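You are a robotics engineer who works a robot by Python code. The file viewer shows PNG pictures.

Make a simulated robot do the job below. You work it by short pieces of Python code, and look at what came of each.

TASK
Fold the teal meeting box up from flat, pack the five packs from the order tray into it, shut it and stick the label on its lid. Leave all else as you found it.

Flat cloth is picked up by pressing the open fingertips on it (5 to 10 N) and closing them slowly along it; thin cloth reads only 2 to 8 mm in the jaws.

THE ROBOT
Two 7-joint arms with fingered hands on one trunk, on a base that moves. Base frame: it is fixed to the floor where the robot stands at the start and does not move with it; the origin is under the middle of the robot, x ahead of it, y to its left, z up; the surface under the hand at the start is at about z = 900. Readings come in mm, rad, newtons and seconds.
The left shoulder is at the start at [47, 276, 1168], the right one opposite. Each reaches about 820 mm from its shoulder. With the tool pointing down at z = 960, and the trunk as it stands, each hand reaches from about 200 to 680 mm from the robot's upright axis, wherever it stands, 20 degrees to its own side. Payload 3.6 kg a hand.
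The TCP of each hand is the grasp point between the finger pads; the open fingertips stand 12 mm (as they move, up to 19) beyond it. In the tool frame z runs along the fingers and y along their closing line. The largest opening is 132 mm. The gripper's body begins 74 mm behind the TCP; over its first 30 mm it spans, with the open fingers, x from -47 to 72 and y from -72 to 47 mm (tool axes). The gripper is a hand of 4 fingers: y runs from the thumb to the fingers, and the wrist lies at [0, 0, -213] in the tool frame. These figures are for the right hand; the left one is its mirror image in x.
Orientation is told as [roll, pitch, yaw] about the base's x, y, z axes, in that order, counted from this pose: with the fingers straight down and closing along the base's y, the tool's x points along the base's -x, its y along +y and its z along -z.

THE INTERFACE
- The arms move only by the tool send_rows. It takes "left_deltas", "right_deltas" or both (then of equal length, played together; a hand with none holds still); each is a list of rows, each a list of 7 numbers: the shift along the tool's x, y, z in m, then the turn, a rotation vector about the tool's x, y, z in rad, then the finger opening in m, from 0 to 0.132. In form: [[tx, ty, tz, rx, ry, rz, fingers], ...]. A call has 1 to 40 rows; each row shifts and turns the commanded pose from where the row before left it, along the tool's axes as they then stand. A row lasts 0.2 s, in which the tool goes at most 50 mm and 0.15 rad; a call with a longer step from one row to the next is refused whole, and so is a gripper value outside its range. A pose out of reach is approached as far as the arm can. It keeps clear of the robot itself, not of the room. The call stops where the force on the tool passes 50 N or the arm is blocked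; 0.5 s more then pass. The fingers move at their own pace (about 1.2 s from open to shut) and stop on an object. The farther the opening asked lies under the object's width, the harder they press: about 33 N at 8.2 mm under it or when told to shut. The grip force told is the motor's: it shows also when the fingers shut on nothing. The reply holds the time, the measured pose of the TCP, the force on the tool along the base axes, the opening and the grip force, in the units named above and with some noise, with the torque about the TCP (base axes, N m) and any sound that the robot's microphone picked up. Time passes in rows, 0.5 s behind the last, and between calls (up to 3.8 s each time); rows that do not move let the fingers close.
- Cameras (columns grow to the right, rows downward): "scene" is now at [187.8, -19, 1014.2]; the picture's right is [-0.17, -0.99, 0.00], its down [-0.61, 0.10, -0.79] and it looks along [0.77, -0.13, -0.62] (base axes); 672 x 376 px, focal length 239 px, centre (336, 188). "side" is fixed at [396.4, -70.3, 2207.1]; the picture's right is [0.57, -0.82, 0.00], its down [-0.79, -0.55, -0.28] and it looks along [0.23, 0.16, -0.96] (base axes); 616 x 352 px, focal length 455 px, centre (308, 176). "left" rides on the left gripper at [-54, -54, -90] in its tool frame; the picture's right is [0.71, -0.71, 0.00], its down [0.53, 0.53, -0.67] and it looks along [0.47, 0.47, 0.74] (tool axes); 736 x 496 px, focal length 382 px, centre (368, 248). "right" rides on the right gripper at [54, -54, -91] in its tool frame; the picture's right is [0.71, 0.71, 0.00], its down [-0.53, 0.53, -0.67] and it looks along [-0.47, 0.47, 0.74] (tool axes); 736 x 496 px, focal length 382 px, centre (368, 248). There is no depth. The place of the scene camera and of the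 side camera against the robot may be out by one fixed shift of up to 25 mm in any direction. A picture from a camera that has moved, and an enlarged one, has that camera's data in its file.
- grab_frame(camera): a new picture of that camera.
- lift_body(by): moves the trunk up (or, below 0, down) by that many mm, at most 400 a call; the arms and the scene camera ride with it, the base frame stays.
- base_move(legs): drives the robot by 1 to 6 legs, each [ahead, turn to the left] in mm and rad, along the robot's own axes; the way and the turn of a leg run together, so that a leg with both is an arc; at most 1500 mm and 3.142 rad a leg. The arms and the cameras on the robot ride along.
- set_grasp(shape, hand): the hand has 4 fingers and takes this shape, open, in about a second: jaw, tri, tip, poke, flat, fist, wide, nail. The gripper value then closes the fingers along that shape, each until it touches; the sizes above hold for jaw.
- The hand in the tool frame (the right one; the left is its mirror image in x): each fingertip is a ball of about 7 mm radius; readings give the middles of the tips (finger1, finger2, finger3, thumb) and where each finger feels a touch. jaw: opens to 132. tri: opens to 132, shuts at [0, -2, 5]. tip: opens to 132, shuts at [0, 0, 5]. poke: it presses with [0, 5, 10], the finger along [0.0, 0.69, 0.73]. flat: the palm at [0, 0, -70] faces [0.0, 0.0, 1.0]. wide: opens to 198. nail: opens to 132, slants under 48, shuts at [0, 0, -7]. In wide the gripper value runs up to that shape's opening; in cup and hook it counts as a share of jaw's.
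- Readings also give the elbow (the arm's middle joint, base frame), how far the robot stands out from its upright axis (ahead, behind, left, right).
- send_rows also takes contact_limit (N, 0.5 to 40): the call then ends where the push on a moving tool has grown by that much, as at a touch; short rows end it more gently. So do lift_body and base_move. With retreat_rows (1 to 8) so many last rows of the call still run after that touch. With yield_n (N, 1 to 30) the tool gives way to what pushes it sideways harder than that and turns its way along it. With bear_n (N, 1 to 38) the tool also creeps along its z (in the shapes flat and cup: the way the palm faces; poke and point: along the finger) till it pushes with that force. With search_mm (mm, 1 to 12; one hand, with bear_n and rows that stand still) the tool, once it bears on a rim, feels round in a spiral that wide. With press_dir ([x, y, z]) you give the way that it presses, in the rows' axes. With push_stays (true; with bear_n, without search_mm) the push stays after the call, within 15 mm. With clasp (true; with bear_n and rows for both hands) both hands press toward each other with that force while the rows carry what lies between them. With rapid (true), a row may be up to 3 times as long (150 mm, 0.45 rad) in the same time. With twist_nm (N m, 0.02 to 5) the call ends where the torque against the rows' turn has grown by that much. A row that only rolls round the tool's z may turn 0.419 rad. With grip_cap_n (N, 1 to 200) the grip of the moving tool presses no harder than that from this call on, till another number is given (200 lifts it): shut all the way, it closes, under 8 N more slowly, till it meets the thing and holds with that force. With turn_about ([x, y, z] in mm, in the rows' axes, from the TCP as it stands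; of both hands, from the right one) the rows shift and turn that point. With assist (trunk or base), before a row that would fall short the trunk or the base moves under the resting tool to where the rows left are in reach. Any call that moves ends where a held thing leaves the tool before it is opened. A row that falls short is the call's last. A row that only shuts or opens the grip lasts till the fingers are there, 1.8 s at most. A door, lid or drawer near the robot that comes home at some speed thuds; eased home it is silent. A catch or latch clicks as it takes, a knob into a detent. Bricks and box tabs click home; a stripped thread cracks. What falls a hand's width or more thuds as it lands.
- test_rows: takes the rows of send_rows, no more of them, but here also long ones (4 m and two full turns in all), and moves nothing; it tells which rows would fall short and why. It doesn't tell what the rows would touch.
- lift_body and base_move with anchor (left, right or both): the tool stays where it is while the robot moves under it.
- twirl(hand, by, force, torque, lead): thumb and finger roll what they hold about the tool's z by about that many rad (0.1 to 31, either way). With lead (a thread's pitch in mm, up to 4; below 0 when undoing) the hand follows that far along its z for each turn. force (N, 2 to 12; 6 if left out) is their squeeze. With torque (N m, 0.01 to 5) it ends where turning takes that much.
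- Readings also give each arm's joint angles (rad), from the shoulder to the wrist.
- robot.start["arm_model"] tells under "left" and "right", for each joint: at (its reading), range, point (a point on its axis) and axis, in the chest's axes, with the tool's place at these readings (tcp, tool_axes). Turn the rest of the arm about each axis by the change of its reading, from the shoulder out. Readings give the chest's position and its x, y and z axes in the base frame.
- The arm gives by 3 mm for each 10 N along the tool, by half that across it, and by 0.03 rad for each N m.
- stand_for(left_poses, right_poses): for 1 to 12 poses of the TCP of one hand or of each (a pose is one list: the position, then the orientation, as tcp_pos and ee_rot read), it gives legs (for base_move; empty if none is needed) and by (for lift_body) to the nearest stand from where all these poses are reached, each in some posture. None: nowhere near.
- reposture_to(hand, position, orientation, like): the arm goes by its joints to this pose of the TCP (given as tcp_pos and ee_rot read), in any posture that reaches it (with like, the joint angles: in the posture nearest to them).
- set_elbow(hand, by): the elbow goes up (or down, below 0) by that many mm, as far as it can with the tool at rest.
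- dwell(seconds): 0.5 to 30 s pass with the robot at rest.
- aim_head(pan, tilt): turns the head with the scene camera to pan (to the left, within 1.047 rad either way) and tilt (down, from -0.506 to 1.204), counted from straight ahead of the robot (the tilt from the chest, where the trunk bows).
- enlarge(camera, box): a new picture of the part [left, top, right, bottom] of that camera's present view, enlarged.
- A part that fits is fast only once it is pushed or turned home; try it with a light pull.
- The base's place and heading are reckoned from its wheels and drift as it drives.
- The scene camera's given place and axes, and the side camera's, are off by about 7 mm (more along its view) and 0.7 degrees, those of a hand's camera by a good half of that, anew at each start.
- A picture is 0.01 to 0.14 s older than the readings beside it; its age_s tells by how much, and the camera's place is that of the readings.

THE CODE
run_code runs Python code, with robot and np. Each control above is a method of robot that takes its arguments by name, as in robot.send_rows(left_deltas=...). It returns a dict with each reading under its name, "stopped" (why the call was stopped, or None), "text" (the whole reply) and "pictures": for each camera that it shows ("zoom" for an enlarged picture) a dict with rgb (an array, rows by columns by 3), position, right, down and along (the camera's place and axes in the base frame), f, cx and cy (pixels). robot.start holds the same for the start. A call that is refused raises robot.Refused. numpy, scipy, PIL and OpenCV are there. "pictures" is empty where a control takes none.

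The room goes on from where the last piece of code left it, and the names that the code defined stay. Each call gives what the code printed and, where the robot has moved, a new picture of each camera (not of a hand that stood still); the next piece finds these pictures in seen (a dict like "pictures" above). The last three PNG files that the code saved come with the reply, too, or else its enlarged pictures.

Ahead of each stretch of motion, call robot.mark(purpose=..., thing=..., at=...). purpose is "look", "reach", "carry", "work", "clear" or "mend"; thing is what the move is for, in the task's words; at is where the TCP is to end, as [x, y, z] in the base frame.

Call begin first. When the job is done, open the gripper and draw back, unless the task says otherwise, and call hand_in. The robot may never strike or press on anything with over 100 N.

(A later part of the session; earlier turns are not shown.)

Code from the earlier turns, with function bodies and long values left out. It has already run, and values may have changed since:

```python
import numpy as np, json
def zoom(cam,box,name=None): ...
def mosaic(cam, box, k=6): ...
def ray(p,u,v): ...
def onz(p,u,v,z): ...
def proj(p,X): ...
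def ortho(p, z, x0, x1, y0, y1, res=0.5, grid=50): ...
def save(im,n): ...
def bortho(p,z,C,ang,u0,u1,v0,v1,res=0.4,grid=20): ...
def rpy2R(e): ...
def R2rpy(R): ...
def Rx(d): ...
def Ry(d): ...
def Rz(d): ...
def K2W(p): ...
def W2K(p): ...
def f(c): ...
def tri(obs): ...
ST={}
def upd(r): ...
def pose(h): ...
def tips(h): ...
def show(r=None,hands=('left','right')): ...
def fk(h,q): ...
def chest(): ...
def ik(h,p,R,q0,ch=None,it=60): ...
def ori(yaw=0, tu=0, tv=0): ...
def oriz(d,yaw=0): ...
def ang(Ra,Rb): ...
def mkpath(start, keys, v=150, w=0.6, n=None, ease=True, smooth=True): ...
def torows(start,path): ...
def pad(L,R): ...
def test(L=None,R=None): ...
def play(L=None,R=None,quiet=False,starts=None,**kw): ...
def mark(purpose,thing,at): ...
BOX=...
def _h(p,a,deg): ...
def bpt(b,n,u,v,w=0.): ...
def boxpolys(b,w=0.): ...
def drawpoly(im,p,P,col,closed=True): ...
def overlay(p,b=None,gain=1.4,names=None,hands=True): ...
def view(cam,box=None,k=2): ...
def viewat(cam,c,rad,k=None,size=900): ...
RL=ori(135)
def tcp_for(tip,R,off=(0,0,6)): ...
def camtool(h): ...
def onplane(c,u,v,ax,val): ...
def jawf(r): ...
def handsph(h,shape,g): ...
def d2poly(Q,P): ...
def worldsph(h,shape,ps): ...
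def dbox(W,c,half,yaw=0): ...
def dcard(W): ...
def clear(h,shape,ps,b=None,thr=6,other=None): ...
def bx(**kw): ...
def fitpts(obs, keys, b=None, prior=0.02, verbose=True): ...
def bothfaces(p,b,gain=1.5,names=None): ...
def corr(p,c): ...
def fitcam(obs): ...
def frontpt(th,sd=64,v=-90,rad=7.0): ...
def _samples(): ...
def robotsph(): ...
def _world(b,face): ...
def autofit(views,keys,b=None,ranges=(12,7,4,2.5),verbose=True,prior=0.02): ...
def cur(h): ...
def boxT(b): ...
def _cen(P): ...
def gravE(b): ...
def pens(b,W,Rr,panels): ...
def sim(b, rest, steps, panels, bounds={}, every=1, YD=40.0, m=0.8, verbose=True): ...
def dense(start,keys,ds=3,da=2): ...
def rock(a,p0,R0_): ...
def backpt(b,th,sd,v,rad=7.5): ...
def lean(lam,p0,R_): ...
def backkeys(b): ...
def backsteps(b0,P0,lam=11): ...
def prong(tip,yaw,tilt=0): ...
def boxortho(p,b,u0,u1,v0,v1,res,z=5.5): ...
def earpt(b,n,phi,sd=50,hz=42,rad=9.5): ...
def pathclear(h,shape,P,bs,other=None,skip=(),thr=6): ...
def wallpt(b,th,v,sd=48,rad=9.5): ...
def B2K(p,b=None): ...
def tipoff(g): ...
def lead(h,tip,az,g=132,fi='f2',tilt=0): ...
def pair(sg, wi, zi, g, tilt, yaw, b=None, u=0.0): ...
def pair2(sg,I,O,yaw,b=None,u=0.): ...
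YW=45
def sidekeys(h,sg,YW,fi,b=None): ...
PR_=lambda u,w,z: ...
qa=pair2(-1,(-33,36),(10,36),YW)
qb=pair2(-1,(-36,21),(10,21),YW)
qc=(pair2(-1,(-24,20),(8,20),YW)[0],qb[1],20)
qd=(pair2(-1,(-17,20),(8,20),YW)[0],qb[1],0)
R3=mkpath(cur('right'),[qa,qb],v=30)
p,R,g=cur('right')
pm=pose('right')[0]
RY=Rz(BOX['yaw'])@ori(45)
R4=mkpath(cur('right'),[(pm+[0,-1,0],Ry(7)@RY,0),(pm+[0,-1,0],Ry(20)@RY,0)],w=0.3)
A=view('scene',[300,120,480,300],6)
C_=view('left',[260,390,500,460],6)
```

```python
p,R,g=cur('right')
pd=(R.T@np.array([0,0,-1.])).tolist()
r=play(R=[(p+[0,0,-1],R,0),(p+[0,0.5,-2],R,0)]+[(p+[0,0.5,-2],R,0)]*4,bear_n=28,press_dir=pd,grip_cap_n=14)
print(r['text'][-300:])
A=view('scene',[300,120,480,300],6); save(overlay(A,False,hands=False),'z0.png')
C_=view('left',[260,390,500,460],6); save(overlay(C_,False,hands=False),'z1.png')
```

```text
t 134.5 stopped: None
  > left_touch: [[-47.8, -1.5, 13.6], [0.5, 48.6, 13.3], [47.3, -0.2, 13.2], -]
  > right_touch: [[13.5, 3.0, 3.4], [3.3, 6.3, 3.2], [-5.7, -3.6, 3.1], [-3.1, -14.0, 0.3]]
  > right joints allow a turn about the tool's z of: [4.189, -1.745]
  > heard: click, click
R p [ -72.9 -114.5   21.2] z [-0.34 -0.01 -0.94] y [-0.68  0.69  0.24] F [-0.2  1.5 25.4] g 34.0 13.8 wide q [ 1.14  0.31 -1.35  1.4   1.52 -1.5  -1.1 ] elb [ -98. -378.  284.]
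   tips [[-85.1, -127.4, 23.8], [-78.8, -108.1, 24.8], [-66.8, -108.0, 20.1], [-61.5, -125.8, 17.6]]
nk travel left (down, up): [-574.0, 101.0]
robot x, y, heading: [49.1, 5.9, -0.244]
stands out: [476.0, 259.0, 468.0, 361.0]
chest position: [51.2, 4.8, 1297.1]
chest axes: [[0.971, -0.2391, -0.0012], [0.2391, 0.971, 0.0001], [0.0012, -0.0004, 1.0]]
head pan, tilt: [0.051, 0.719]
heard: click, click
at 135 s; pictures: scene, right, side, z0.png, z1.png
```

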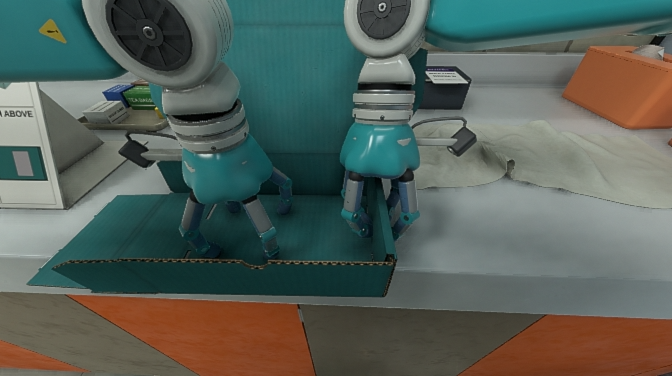

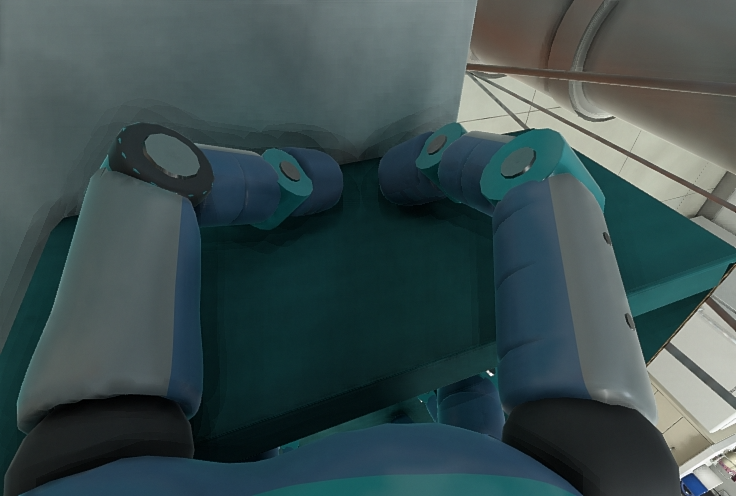

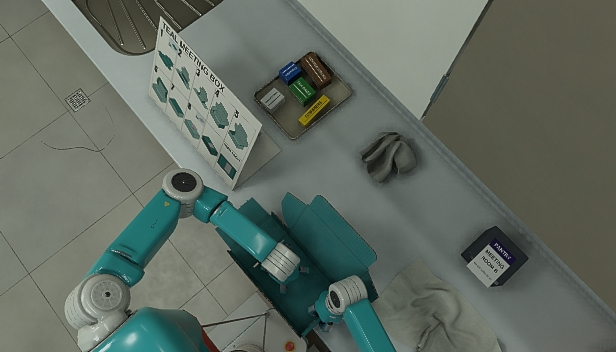

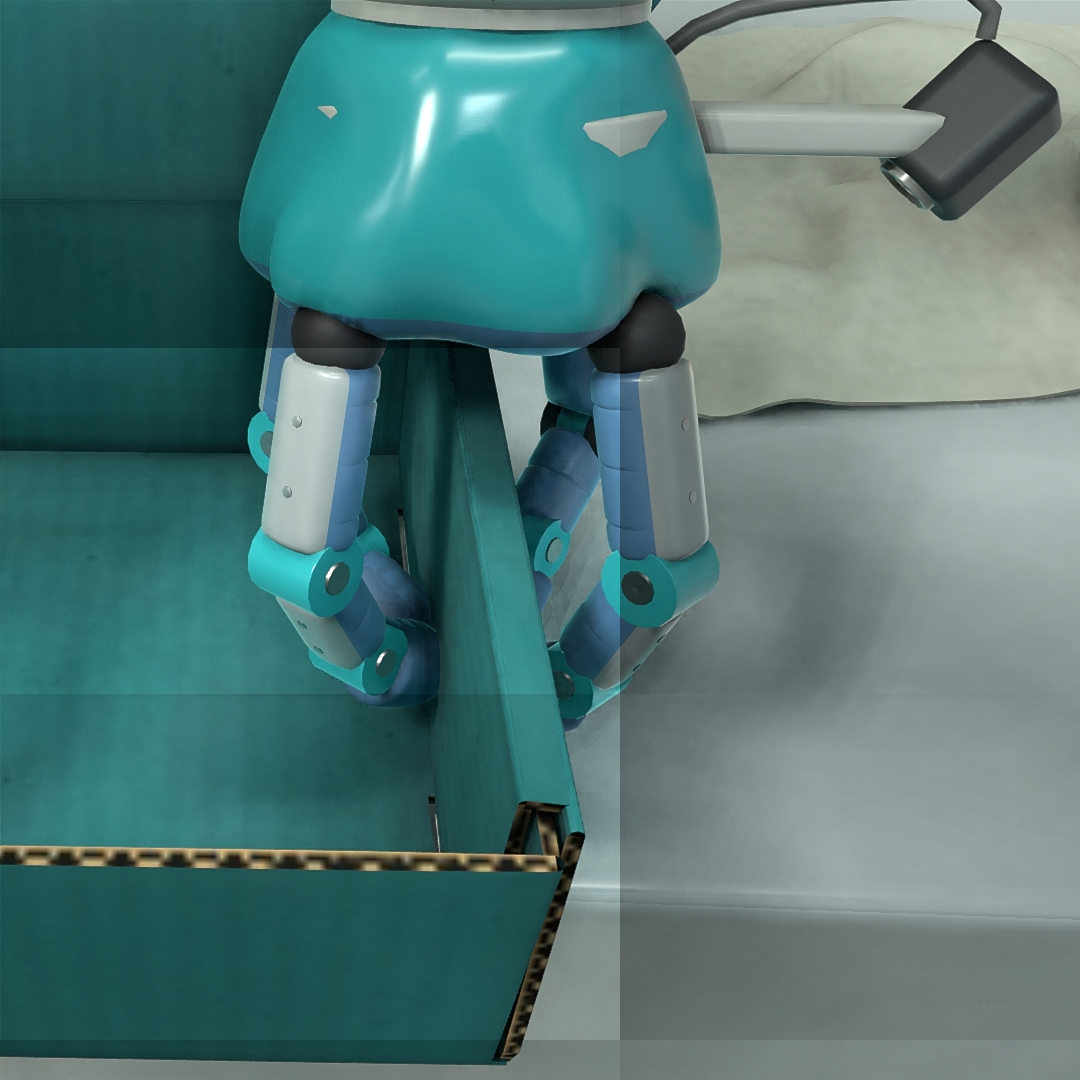

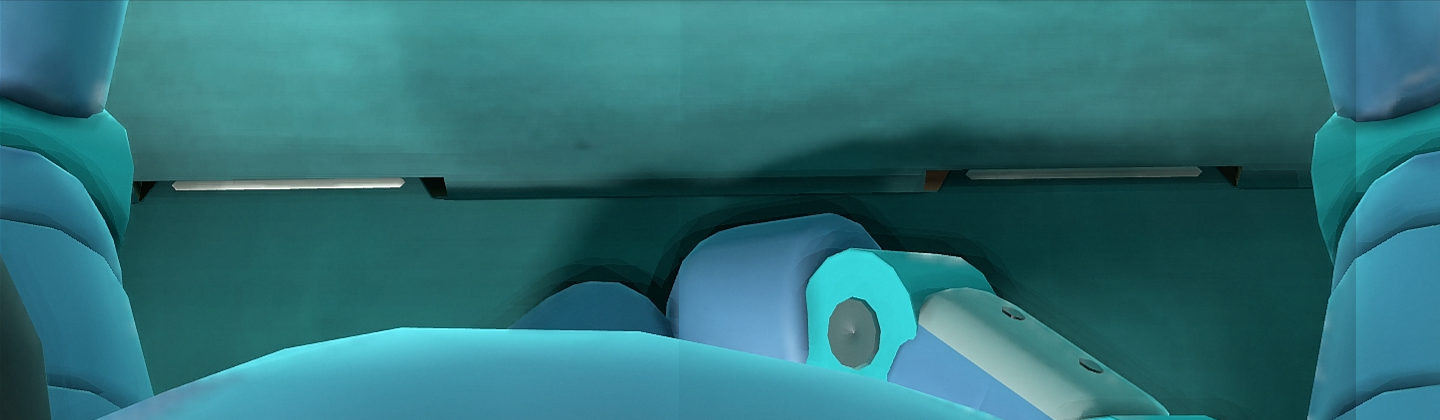

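```python
BOX.update(sR=90,pR=88,iR=92,eFR=90,eBR=90)
A=view('scene',[0,0,600,376],2.5); B=view('side',[200,150,440,352],4.5)
BOX.update(autofit([A,B],['u','v','yaw','front','back','lid','wL','eFL','eBL','sL'],bx(front=87,back=86)))
BOX['sL']=0
RH=Rz(BOX['yaw'])@ori(45); Rh=('right','wide',(B2K([3,-42,16]),RH,80))
phis=[0,20,45,70,95,115,134]; azs=[-135,-130,-120,-108,-97,-90,-85]
for fi in('f1','f2','f3','th'):
    kB=[lead('left',earpt(BOX,'eBL',f),a,fi=fi) for f,a in zip(phis,azs)]
    print(fi,'turn',round(np.degrees(ang(pose('left')[1],kB[0][1]))),'q7',[round(ik('left',q[0],q[1],ST['left_joint angles'])[0][6],1) for q in kB[::3]])
    pathclear('left','jaw',kB[:3],[bx(eBL=f) for f in phis],Rh,thr=15,skip=[(fi,'eBL')])
```

```text
{'u': (-75.9, 0.5), 'v': (-1.1, 0.3), 'yaw': (1.3, 0.1), 'front': (85.3, 0.4), 'back': (86.3, 0.7), 'lid': (-21.5, 0.9), 'wL': (-1.0, 1.2), 'eFL': (-0.7, 0.7), 'eBL': (-0.3, 0.8), 'sL': (-0.5, 0.2)} n 410 med 0.27
f1 turn 90 q7 [np.float64(3.0), np.float64(3.0), np.float64(3.0)]
0 [ 62. 218.  48.] [('f1p', 'wL', 11.8), ('palm', 'wL', 6.2), ('wrist', 'wL', 9.9)]
1 [ 40. 223.  49.] [('palm', 'wL', 2.7), ('wrist', 'wL', 13.9)]
2 [  9. 222.  51.] [('palm', 'wL', 7.3)]
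f2 turn 0 q7 [np.float64(1.5), np.float64(2.2), np.float64(2.8)]
0 [ 62. 218.  48.] [('f2p', 'wL', 11.8), ('palm', 'wL', 6.2), ('wrist', 'wL', 9.9), ('cam', 'CARD', -10.5)]
1 [ 40. 223.  49.] [('palm', 'wL', 2.7), ('wrist', 'wL', 13.9), ('cam', 'CARD', -14.7)]
2 [  9. 222.  51.] [('palm', 'wL', 7.3), ('cam', 'CARD', 14.3)]
f3 turn 90 q7 [np.float64(-0.0), np.float64(0.7), np.float64(1.3)]
0 [ 62. 218.  48.] [('f3p', 'wL', 11.8), ('palm', 'wL', 6.2), ('wrist', 'wL', 9.9)]
1 [ 40. 223.  49.] [('palm', 'wL', 2.7), ('wrist', 'wL', 13.9)]
2 [  9. 222.  51.] [('palm', 'wL', 7.3)]
th turn 180 q7 [np.float64(-1.6), np.float64(-0.9), np.float64(-0.3)]
0 [ 62. 218.  48.] [('cam', 'lid', 12.3), ('thp', 'wL', 11.8), ('palm', 'wL', 6.1), ('wrist', 'wL', 9.9), ('cam', 'wL', 0.6), ('cable', 'wL', 3.9)]
1 [ 40. 223.  49.] [('cam', 'lid', 10.3), ('palm', 'wL', 2.7), ('wrist', 'wL', 13.9), ('cam', 'wL', -13.6), ('cable', 'wL', -7.2)]
2 [  9. 222.  51.] [('cam', 'lid', 11.7), ('palm', 'wL', 7.3), ('cam', 'wL', -15.5), ('cable', 'wL', 10.9)]
at 135 s; pictures: 764_zoom.png, 765_zoom.png, 766_zoom.png
```

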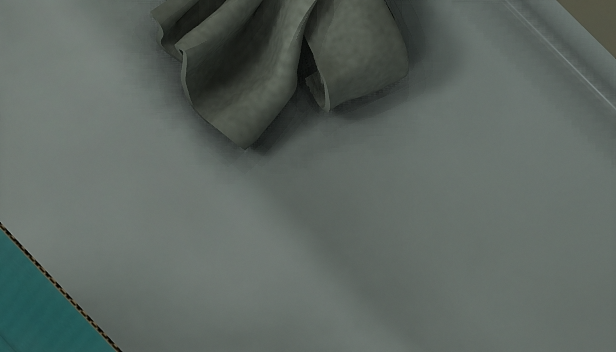

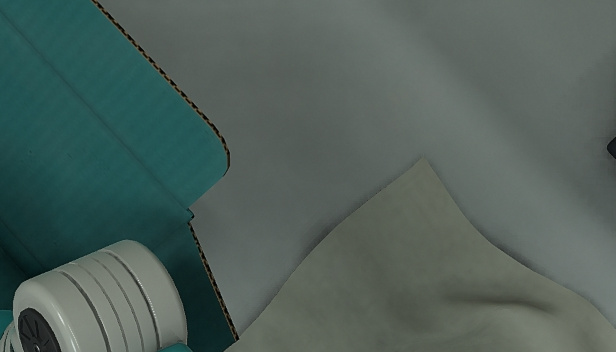

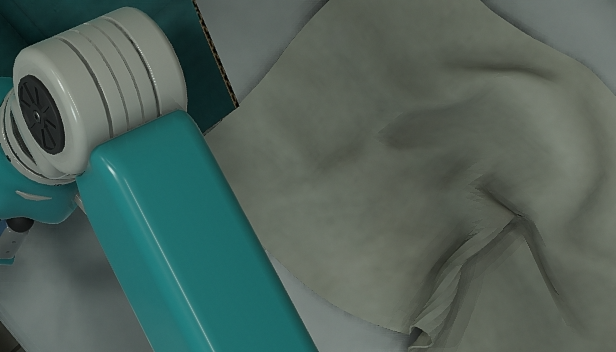

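```python
pr,Rr_=pose('right'); pl,Rl=pose('left')
mark('carry','teal meeting box',pr+[0,-60,1])
L1=mkpath(cur('left'),[(pl+[0,0,20],RL,80),(pl+[0,4,62],RL,80),([-68,75,105],RL,84)],v=110)
R1=mkpath(cur('right'),[(pr+[0,0,1.0],Rr_,0)],n=len(L1))
R2=mkpath(R1[-1],[(pr+[0,-60,1.0],Rr_,0)],v=60)
L2=mkpath(L1[-1],[([-50,140,110],RL,110)],n=len(R2))
play(L1+L2,R1+R2)
A=view('scene',[0,0,600,376],2.5); B=view('side',[200,150,440,352],4.5)
b=autofit([A,B],['u','v','yaw','front','back','lid','wL'],bx(v=-61),ranges=(20,14,10,6,3))
save(overlay(A,b),'z0.png')
```

```text
t 137.6 stopped: None
  > right_touch: [[15.0, 3.1, 4.6], [4.1, 6.0, 3.1], [-7.6, -2.9, 3.7], [-3.5, -13.3, 1.7]]
  > left joints allow a turn about the tool's z of: [5.061, -1.047]
  > right joints allow a turn about the tool's z of: [4.189, -1.745]
L p [-50.6 142.2 107.3] z [-0.01  0.   -1.  ] y [-0.71 -0.71  0.  ] F [ 0.3  0.4 -1. ] g 108.8 0.0 jaw q [ 0.91  0.97 -1.    2.09 -1.86  1.63  2.01] elb [-171.  399.  314.]
   tips [[-93.7, 185.3, 101.7], [-94.2, 99.5, 102.2], [-7.6, 99.1, 101.4], [-7.2, 185.1, 101.2]]
R p [ -72.4 -174.4   23.5] z [-0.34 -0.01 -0.94] y [-0.68  0.69  0.24] F [0.5 3.3 9.1] g 32.4 13.8 wide q [ 1.1   0.49 -1.34  1.56  1.52 -1.5  -1.13] elb [-107. -435.  287.]
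   tips [[-84.5, -187.2, 26.1], [-78.5, -167.6, 26.1], [-66.1, -166.7, 20.5], [-62.3, -185.4, 19.4]]
{'u': (-76.9, 0.5), 'v': (-61.4, 0.3), 'yaw': (2.0, 0.1), 'front': (85.7, 0.4), 'back': (86.2, 0.6), 'lid': (-21.4, 0.8), 'wL': (-1.0, 1.1)} n 494 med 0.46
at 138 s; pictures: scene, right, left, side, z0.png
```

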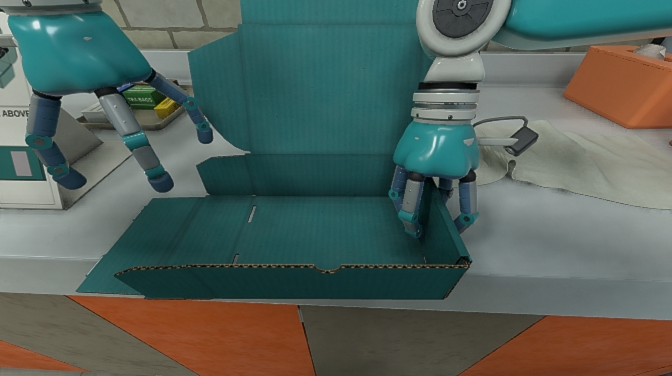

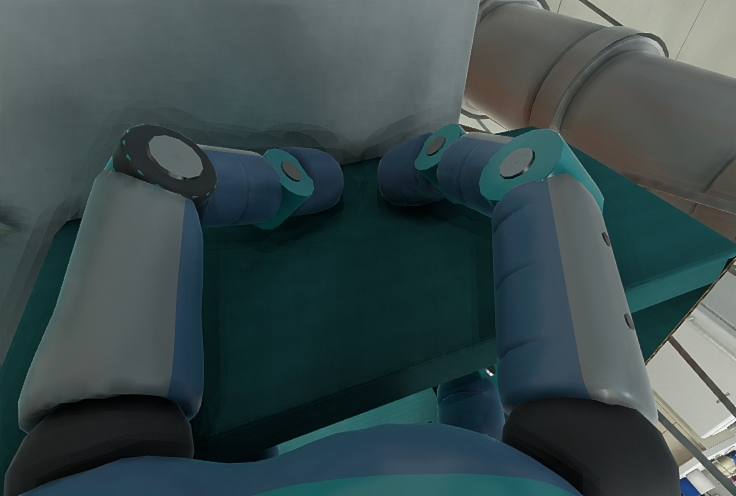

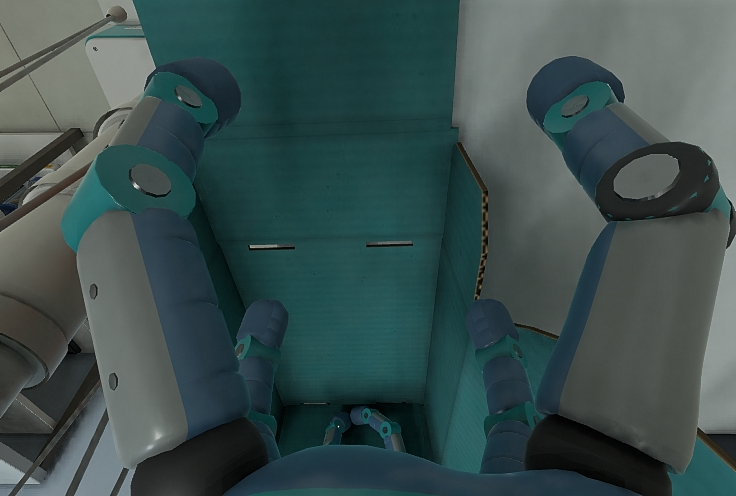

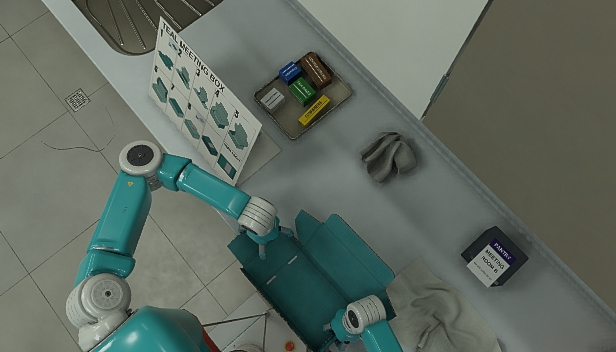

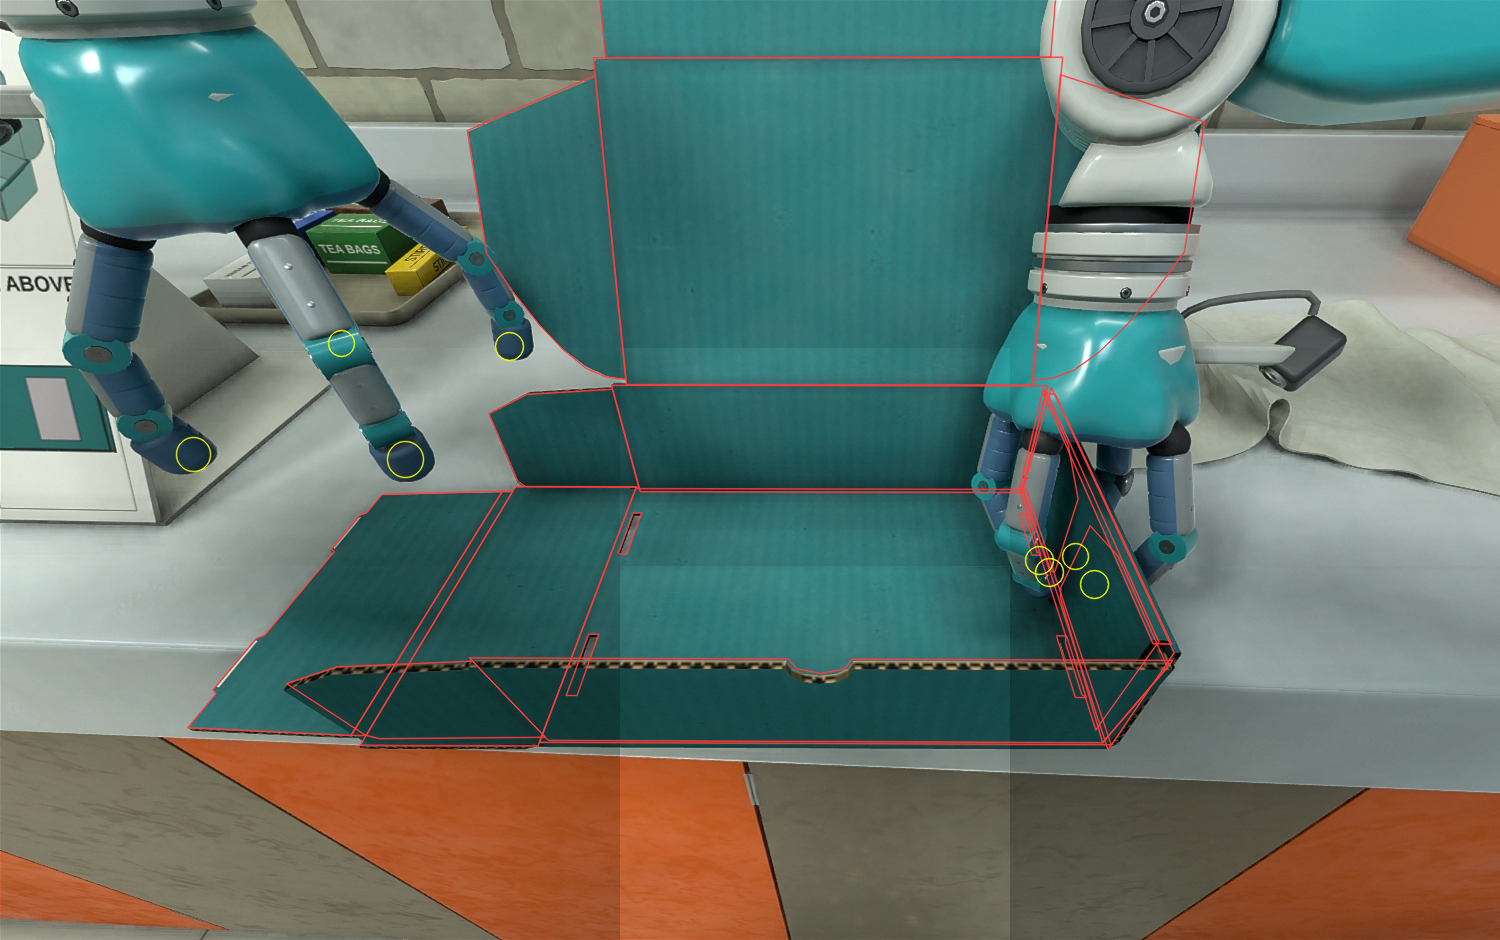

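```python
BOX.update(b)
RH=Rz(BOX['yaw'])@ori(45); Ph=B2K([4,-42,16]); Rh=('right','wide',(Ph,RH,80))
pr,Rr_=pose('right')
R1=[(pr+[0,0,0.5],Rr_,66)]
R2=mkpath(R1[-1],[(pr+[8,0,30],Ry(15)@RH,70),(pr+[4,4,72],Ry(5)@RH,74),([Ph[0],pr[1]+40,102],RH,80),([Ph[0],Ph[1]-4,80],RH,80),(Ph+[0,0,25],RH,80),(Ph+[0,0,2.5],RH,80,50)],v=120)
pathclear('right','wide',R2,BOX)
phis=[0,20,45,70,95,115,134]; azs=[-133,-126,-117,-106,-97,-90,-85]
kB=[lead('left',earpt(BOX,'eBL',f),a) for f,a in zip(phis,azs)]
kA=[lead('left',[-45,140,70],-132),lead('left',[-5,146,50],-132),lead('left',[22,134,46],-133),lead('left',earpt(BOX,'eBL',0,sd=54,rad=19),-133)]
L2=mkpath(cur('left'),kA,v=90,n=len(R2))
print('L');pathclear('left','jaw',L2,BOX,thr=8)
pathclear('left','jaw',kB,[bx(eBL=f) for f in phis],Rh,thr=6,skip=[('f2','eBL')])
L3=mkpath(L2[-1],kB,v=65)
L4=mkpath(L3[-1],[lead('left',earpt(BOX,'eBL',105),-86),lead('left',earpt(BOX,'eBL',80,rad=20),-86)],v=90)
r=test(L2+L3+L4,R2)
```

```text
9 [ -71. -103.   21.] [('f1T', 'floor', 4.1), ('f2T', 'floor', 4.1), ('f3T', 'floor', 4.1), ('thT', 'floor', 4.1)]
10 [ -71. -103.   18.] [('f1T', 'floor', 1.9), ('f2T', 'floor', 1.9), ('f3T', 'floor', 1.9), ('thT', 'floor', 1.9), ('f1T', 'counter', 4.7), ('f2T', 'counter', 4.7), ('f3T', 'counter', 4.7), ('thT', 'counter', 4.7)]
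L
0 [-46. 151. 104.] [('f3d', 'wL', 6.6)]
1 [-35. 166.  97.] [('f3m', 'wL', 7.0)]
7 [ 54. 199.  54.] [('f2d', 'eBL', 7.2)]
10 [ 66. 165.  48.] [('f2d', 'eBL', 7.2)]
1 [ 33. 166.  49.] [('palm', 'wL', 5.5)]
6 [-51. 101.  52.] [('f3p', 'wL', 5.5)]
TEST every row is in reach
left fingertips at the last pose, as now bent (base frame): [[410.0, 163.0, 945.0], [460.0, 93.0, 945.0], [530.0, 143.0, 945.0], [480.0, 213.0, 945.0]]
right fingertips at the last pose, as now bent (base frame): [[374.0, -106.0, 914.0], [384.0, -89.0, 916.0], [397.0, -91.0, 916.0], [397.0, -110.0, 915.0]]
at 138 s; pictures: scene, side
```

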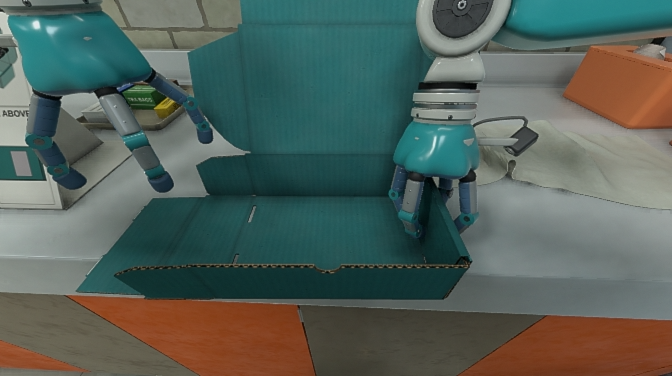

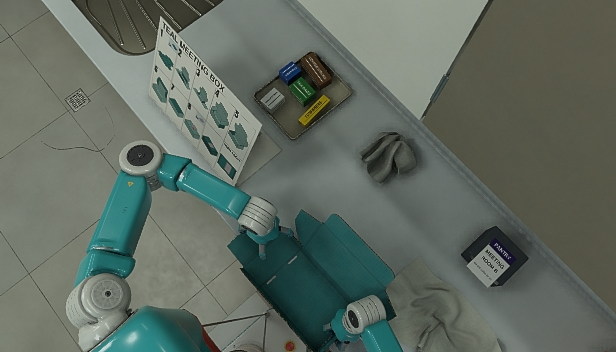

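```python
kR=[(pr+[8,0,30],Ry(15)@RH,70),(pr+[4,2,76],Ry(5)@RH,74),([Ph[0],pr[1]+38,108],RH,80),([Ph[0],Ph[1]-2,86],RH,80),(Ph+[0,0,25],RH,80),(Ph+[0,0,2.5],RH,80,50)]
R2=mkpath(R1[-1],kR,v=100)
pathclear('right','wide',dense(R1[-1],kR[:-1],ds=6),BOX,thr=8)
L2=mkpath(cur('left'),kA,n=len(R2))
mark('reach','back left ear of the teal box',L2[-1][0])
play(R=R1,grip_cap_n=200,quiet=True)
play(L2,R2,quiet=True)
play(R=[R2[-1]]*4,bear_n=22,push_stays=True)
A=view('scene',[0,0,600,376],2); B=view('side',[200,150,440,352],4)
BOX.update(autofit([A,B],['u','v','yaw','front','back','lid']))
kB=[lead('left',earpt(BOX,'eBL',f),a) for f,a in zip(phis,azs)]
L3=mkpath(cur('left'),kB,v=65)
L4=mkpath(L3[-1],[lead('left',earpt(BOX,'eBL',105),-86),lead('left',earpt(BOX,'eBL',80,rad=20),-86)],v=90)
mark('work','back left ear of the teal box',L3[-1][0])
play(L3+[L3[-1]]+L4)
A=view('scene',[0,0,600,376],2.5); B=view('side',[200,150,440,352],4.5)
b=autofit([A,B],['u','v','yaw','front','back','lid','wL','eBL'],bx(eBL=87),ranges=(14,10,6,3))
save(overlay(A,b),'z0.png')
```

```text
0 [ -70. -174.   30.] [('f3T', 'floor', 4.1), ('f3T', 'counter', 6.9), ('thT', 'counter', 6.8)]
t 143.5 stopped: None
  > right_touch: [[48.8, -0.8, 11.6], [0.9, 47.5, 12.1], [-47.3, -0.4, 12.2], [1.2, -50.9, 11.9]]
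  > right joints allow a turn about the tool's z of: [4.363, -2.269]
R p [ -70.6 -103.8   14.6] z [-0.    0.01 -1.  ] y [-0.73  0.68  0.  ] F [ 1.4 -4.2 23.5] g 79.1 0.0 wide q [ 1.15  0.34 -1.44  1.66  1.16 -1.4  -0.82] elb [ -94. -384.  289.]
   tips [[-102.0, -137.9, 10.1], [-104.3, -72.2, 10.1], [-39.0, -69.2, 9.3], [-36.6, -135.4, 9.0]]
{'u': (-76.8, 0.4), 'v': (-63.5, 0.2), 'yaw': (2.4, 0.1), 'front': (85.6, 0.4), 'back': (85.9, 0.4), 'lid': (-20.9, 0.6)} n 562 med 0.42
t 148.6 stopped: None
  > right_touch: [[48.2, -0.3, 12.7], -, [-47.6, -0.2, 13.3], -]
  > left joints allow a turn about the tool's z of: [5.934, -0.524]
L p [-54.2 155.9  50. ] z [ 0.  0. -1.] y [ 0.07 -1.    0.  ] F [ 0.2 -0.7 -0.4] g 132.2 0.1 jaw q [ 0.72  0.92 -0.95  2.04 -2.04  1.6   2.76] elb [-201.  405.  266.]
   tips [[-125.9, 149.9, 43.4], [-49.1, 83.2, 45.3], [19.1, 161.1, 45.7], [-59.0, 228.7, 45.0]]
{'u': (-77.0, 0.4), 'v': (-63.2, 0.3), 'yaw': (2.4, 0.1), 'front': (85.6, 0.4), 'back': (86.6, 0.7), 'lid': (-20.5, 0.8), 'wL': (-1.1, 1.5), 'eBL': (85.2, 0.6)} n 540 med 0.39
at 149 s; pictures: scene, right, left, side, z0.png
```

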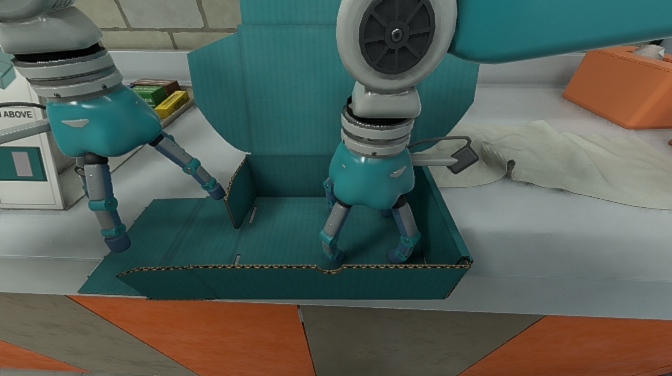

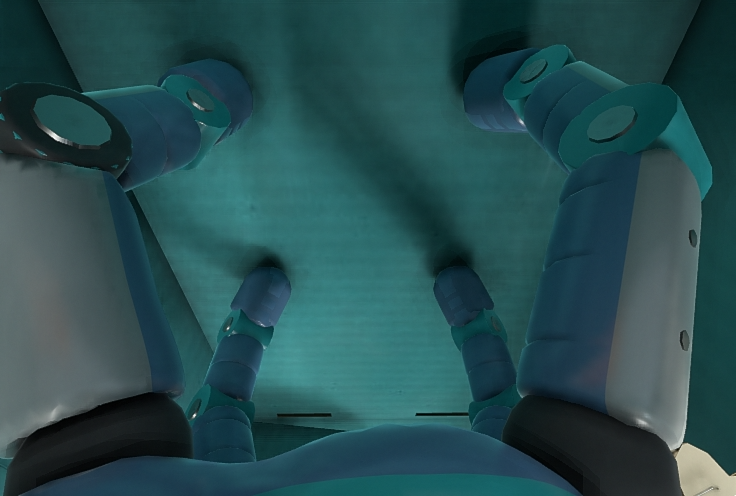

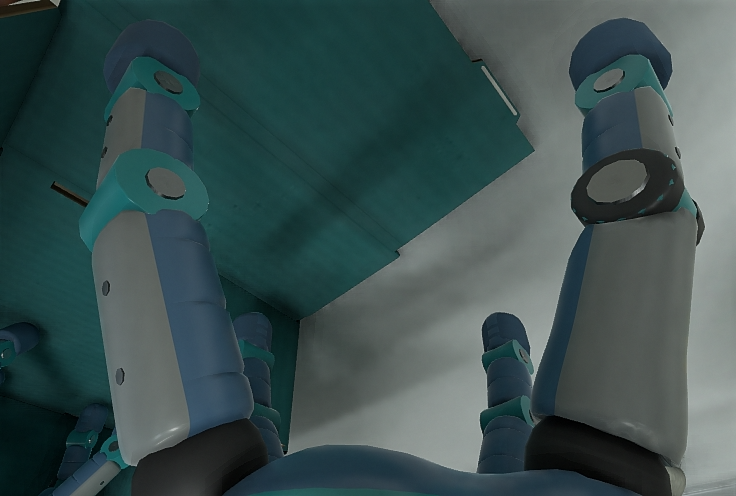

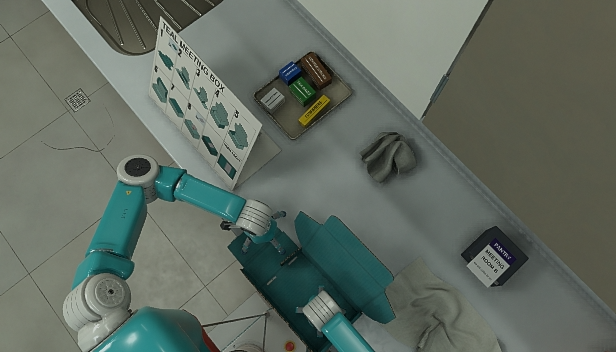

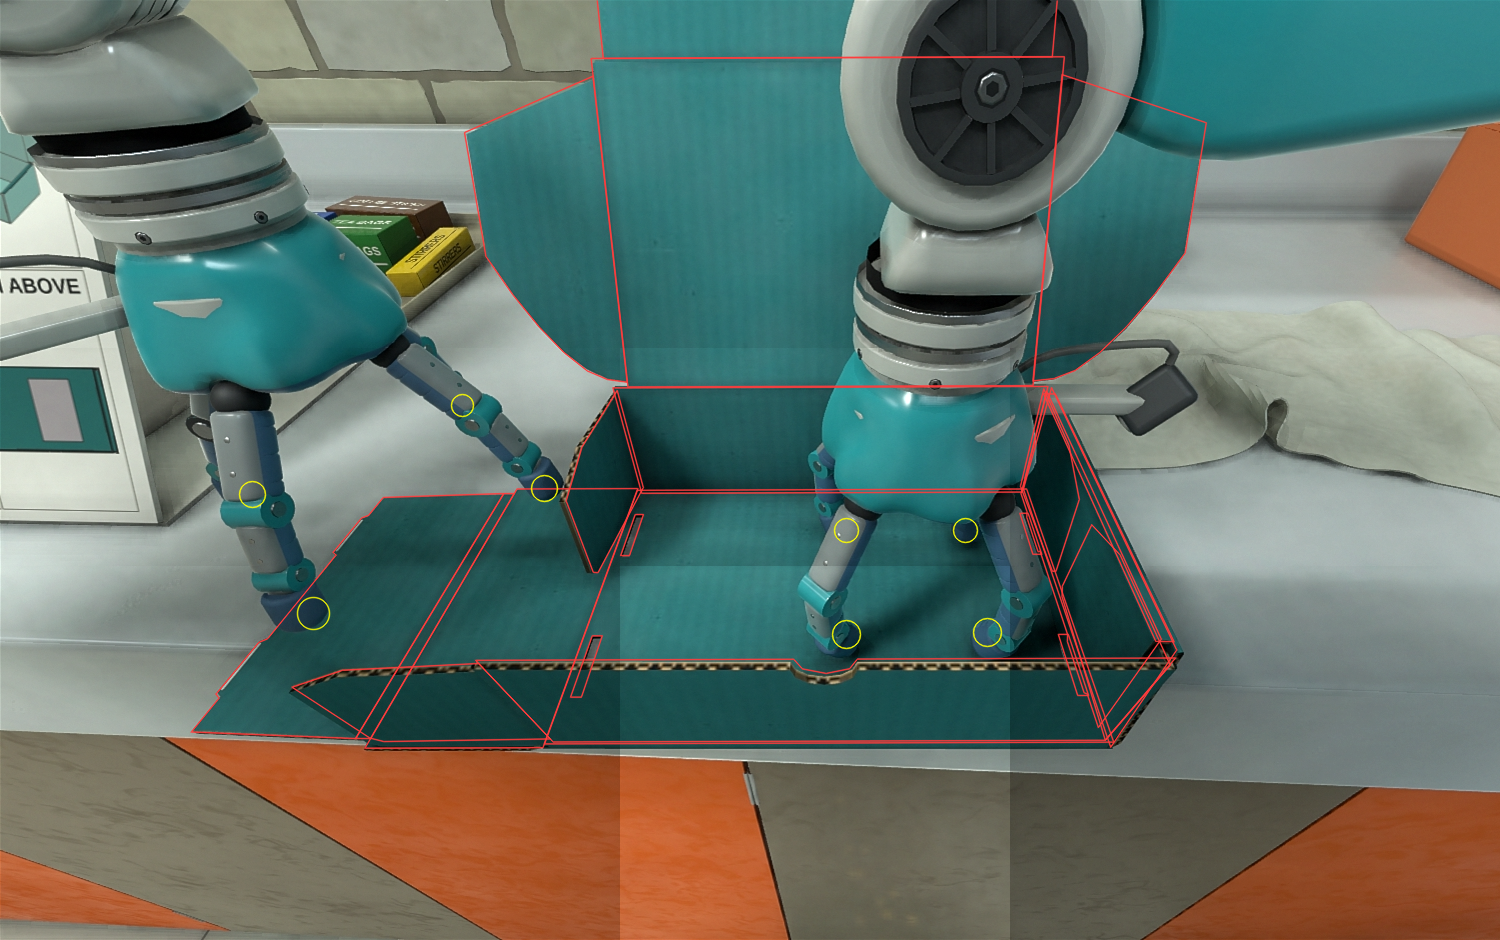

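```python
BOX.update(b)
Rh=('right','wide',(pose('right')[0],RH,80))
phis=[0,20,45,70,95,115,135]; azs=[-106,-108,-111,-114,-117,-120,-122]
kE=[lead('left',earpt(BOX,'eFL',f),a) for f,a in zip(phis,azs)]
kA=[lead('left',[-80,125,48],-94),lead('left',[-145,145,48],-103),lead('left',[-180,140,46],-106),lead('left',earpt(BOX,'eFL',0,sd=54,rad=17),-106)]
L1=mkpath(cur('left'),kA,v=110)
pathclear('left','jaw',dense(cur('left'),kA,ds=8),BOX,Rh,thr=7)
print('ear');pathclear('left','jaw',kE,[bx(eFL=f) for f in phis],Rh)
L2=mkpath(L1[-1],kE,v=65)
kO=[lead('left',earpt(BOX,'eFL',105),-122),lead('left',earpt(BOX,'eFL',80,rad=22),-122)]
L3=mkpath(L2[-1],kO,v=90)
PL_=lambda u,w,z:np.array([u,B2K([0,(118.3+w),0])[1],z])
kin=[lead('left',PL_(-122,166,40),-41,198,'f3'),lead('left',PL_(-134,170,12),-41,198,'f3'),lead('left',PL_(-136,164,-17),-40,198,'f3'),lead('left',PL_(-138,132,-32),-39,198,'f3')]
L4=mkpath(L3[-1],[([-135,210,52],ori(138),132),([-172,272,38],ori(139),132)],v=110)
L5=mkpath((L4[-1][0],L4[-1][1],198),kin,v=70)
print('in',np.degrees(ang(L4[-1][1],kin[0][1]))); pathclear('left','jaw',L4,bx(eFL=86),Rh); pathclear('left','wide',[(L4[-1][0],L4[-1][1],198)]+L5,bx(eFL=86),Rh)
r=test([(p,R,min(g,132)) for p,R,g in L1+L2+L3+L4+L5])
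```

```text
19 [-162.  193.   49.] [('f2d', 'eFL', 5.5)]
20 [-162.  183.   48.] [('f2d', 'eFL', 5.9)]
21 [-162.  172.   47.] [('f2m', 'eFL', 5.7)]
ear
0 [-154.  169.   48.] [('f2m', 'eFL', -1.4)]
1 [-134.  169.   49.] [('f2m', 'eFL', -0.8)]
2 [-110.  161.   51.] [('f2d', 'eFL', -1.2)]
3 [-90. 145.  52.] [('f2d', 'eFL', -1.3)]
4 [-78. 122.  53.] [('f2d', 'eFL', -1.2)]
5 [-75. 103.  53.] [('f3d', 'back', 3.0), ('f2d', 'eFL', -0.9), ('f3d', 'eBL', -0.9)]
6 [-79.  85.  52.] [('f3d', 'back', 3.5), ('f2d', 'eFL', -0.5), ('f3m', 'eBL', -0.9)]
in 9.571622199241081e-15
10 [-218.  260.  -47.] [('f3m', 'iL', 0.0)]
11 [-218.  252.  -48.] [('f3m', 'iL', -6.3)]
TEST every row is in reach
left fingertips at the last pose, as now bent (base frame): [[290.0, 344.0, 847.0], [275.0, 241.0, 848.0], [378.0, 227.0, 848.0], [392.0, 329.0, 847.0]]
at 149 s; pictures: scene, side
```

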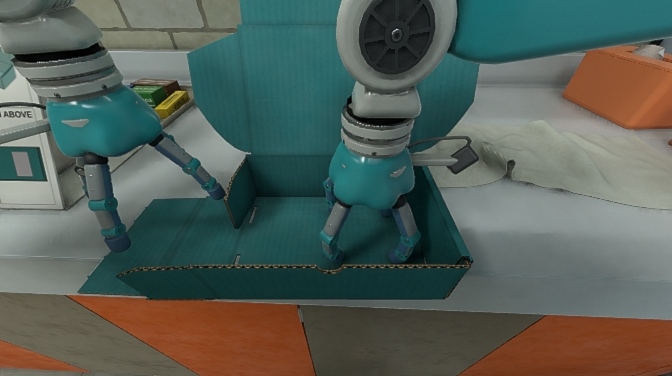

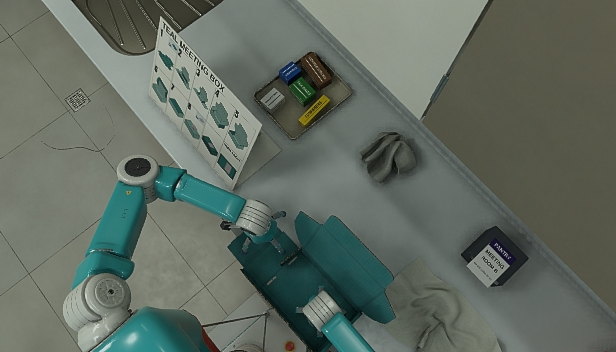

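```python
azs=[-106,-106,-105,-104,-102,-100,-99]
kE=[lead('left',earpt(BOX,'eFL',f),a) for f,a in zip(phis,azs)]
pathclear('left','jaw',kE,[bx(eFL=f) for f in phis],Rh,skip=[('f2','eFL')])
L2=mkpath(L1[-1],kE,v=65)
kO=[lead('left',earpt(BOX,'eFL',105),-102),lead('left',earpt(BOX,'eFL',80,rad=22),-108)]
L3=mkpath(L2[-1],kO,v=90)
r=test(L1+L2+L3)
if 'every row' in r['text']:
    mark('reach','front left ear of the teal box',L1[-1][0]); play(L1,quiet=True)
    mark('work','front left ear of the teal box',L2[-1][0]); play(L2+[L2[-1]]+L3,starts={'left':L1[-1]})
    A=view('scene',[0,60,600,376],2.5); B=view('side',[200,150,440,352],4.5)
    b=autofit([A,B],['u','v','yaw','front','back','eFL','eBL'],bx(eFL=87),ranges=(14,10,6,3))
    save(overlay(A,b),'z0.png')
```

```text
TEST every row is in reach
left fingertips at the last pose, as now bent (base frame): [[367.0, 197.0, 947.0], [390.0, 97.0, 949.0], [491.0, 120.0, 948.0], [468.0, 220.0, 948.0]]
t 154.5 stopped: None
  > right_touch: [[48.3, -0.5, 13.2], -, [-47.9, 0.0, 13.5], -]
  > left joints allow a turn about the tool's z of: [5.76, -0.698]
L p [-93.2 153.3  53.6] z [ 0.   -0.01 -1.  ] y [-0.31 -0.95  0.  ] F [0.5 0.1 0.3] g 132.2 0.1 jaw q [ 0.7   0.98 -1.    2.19 -2.05  1.59  2.49] elb [-211.  418.  275.]
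   tips [[-161.8, 174.6, 46.9], [-115.7, 84.0, 49.3], [-23.2, 130.6, 49.4], [-70.3, 222.5, 48.2]]
{'u': (-76.7, 0.4), 'v': (-63.1, 0.3), 'yaw': (2.4, 0.1), 'front': (85.7, 0.5), 'back': (86.7, 0.1), 'eFL': (85.0, 1.2), 'eBL': (85.0, 0.7)} n 492 med 0.43
at 155 s; pictures: scene, left, side, z0.png
```

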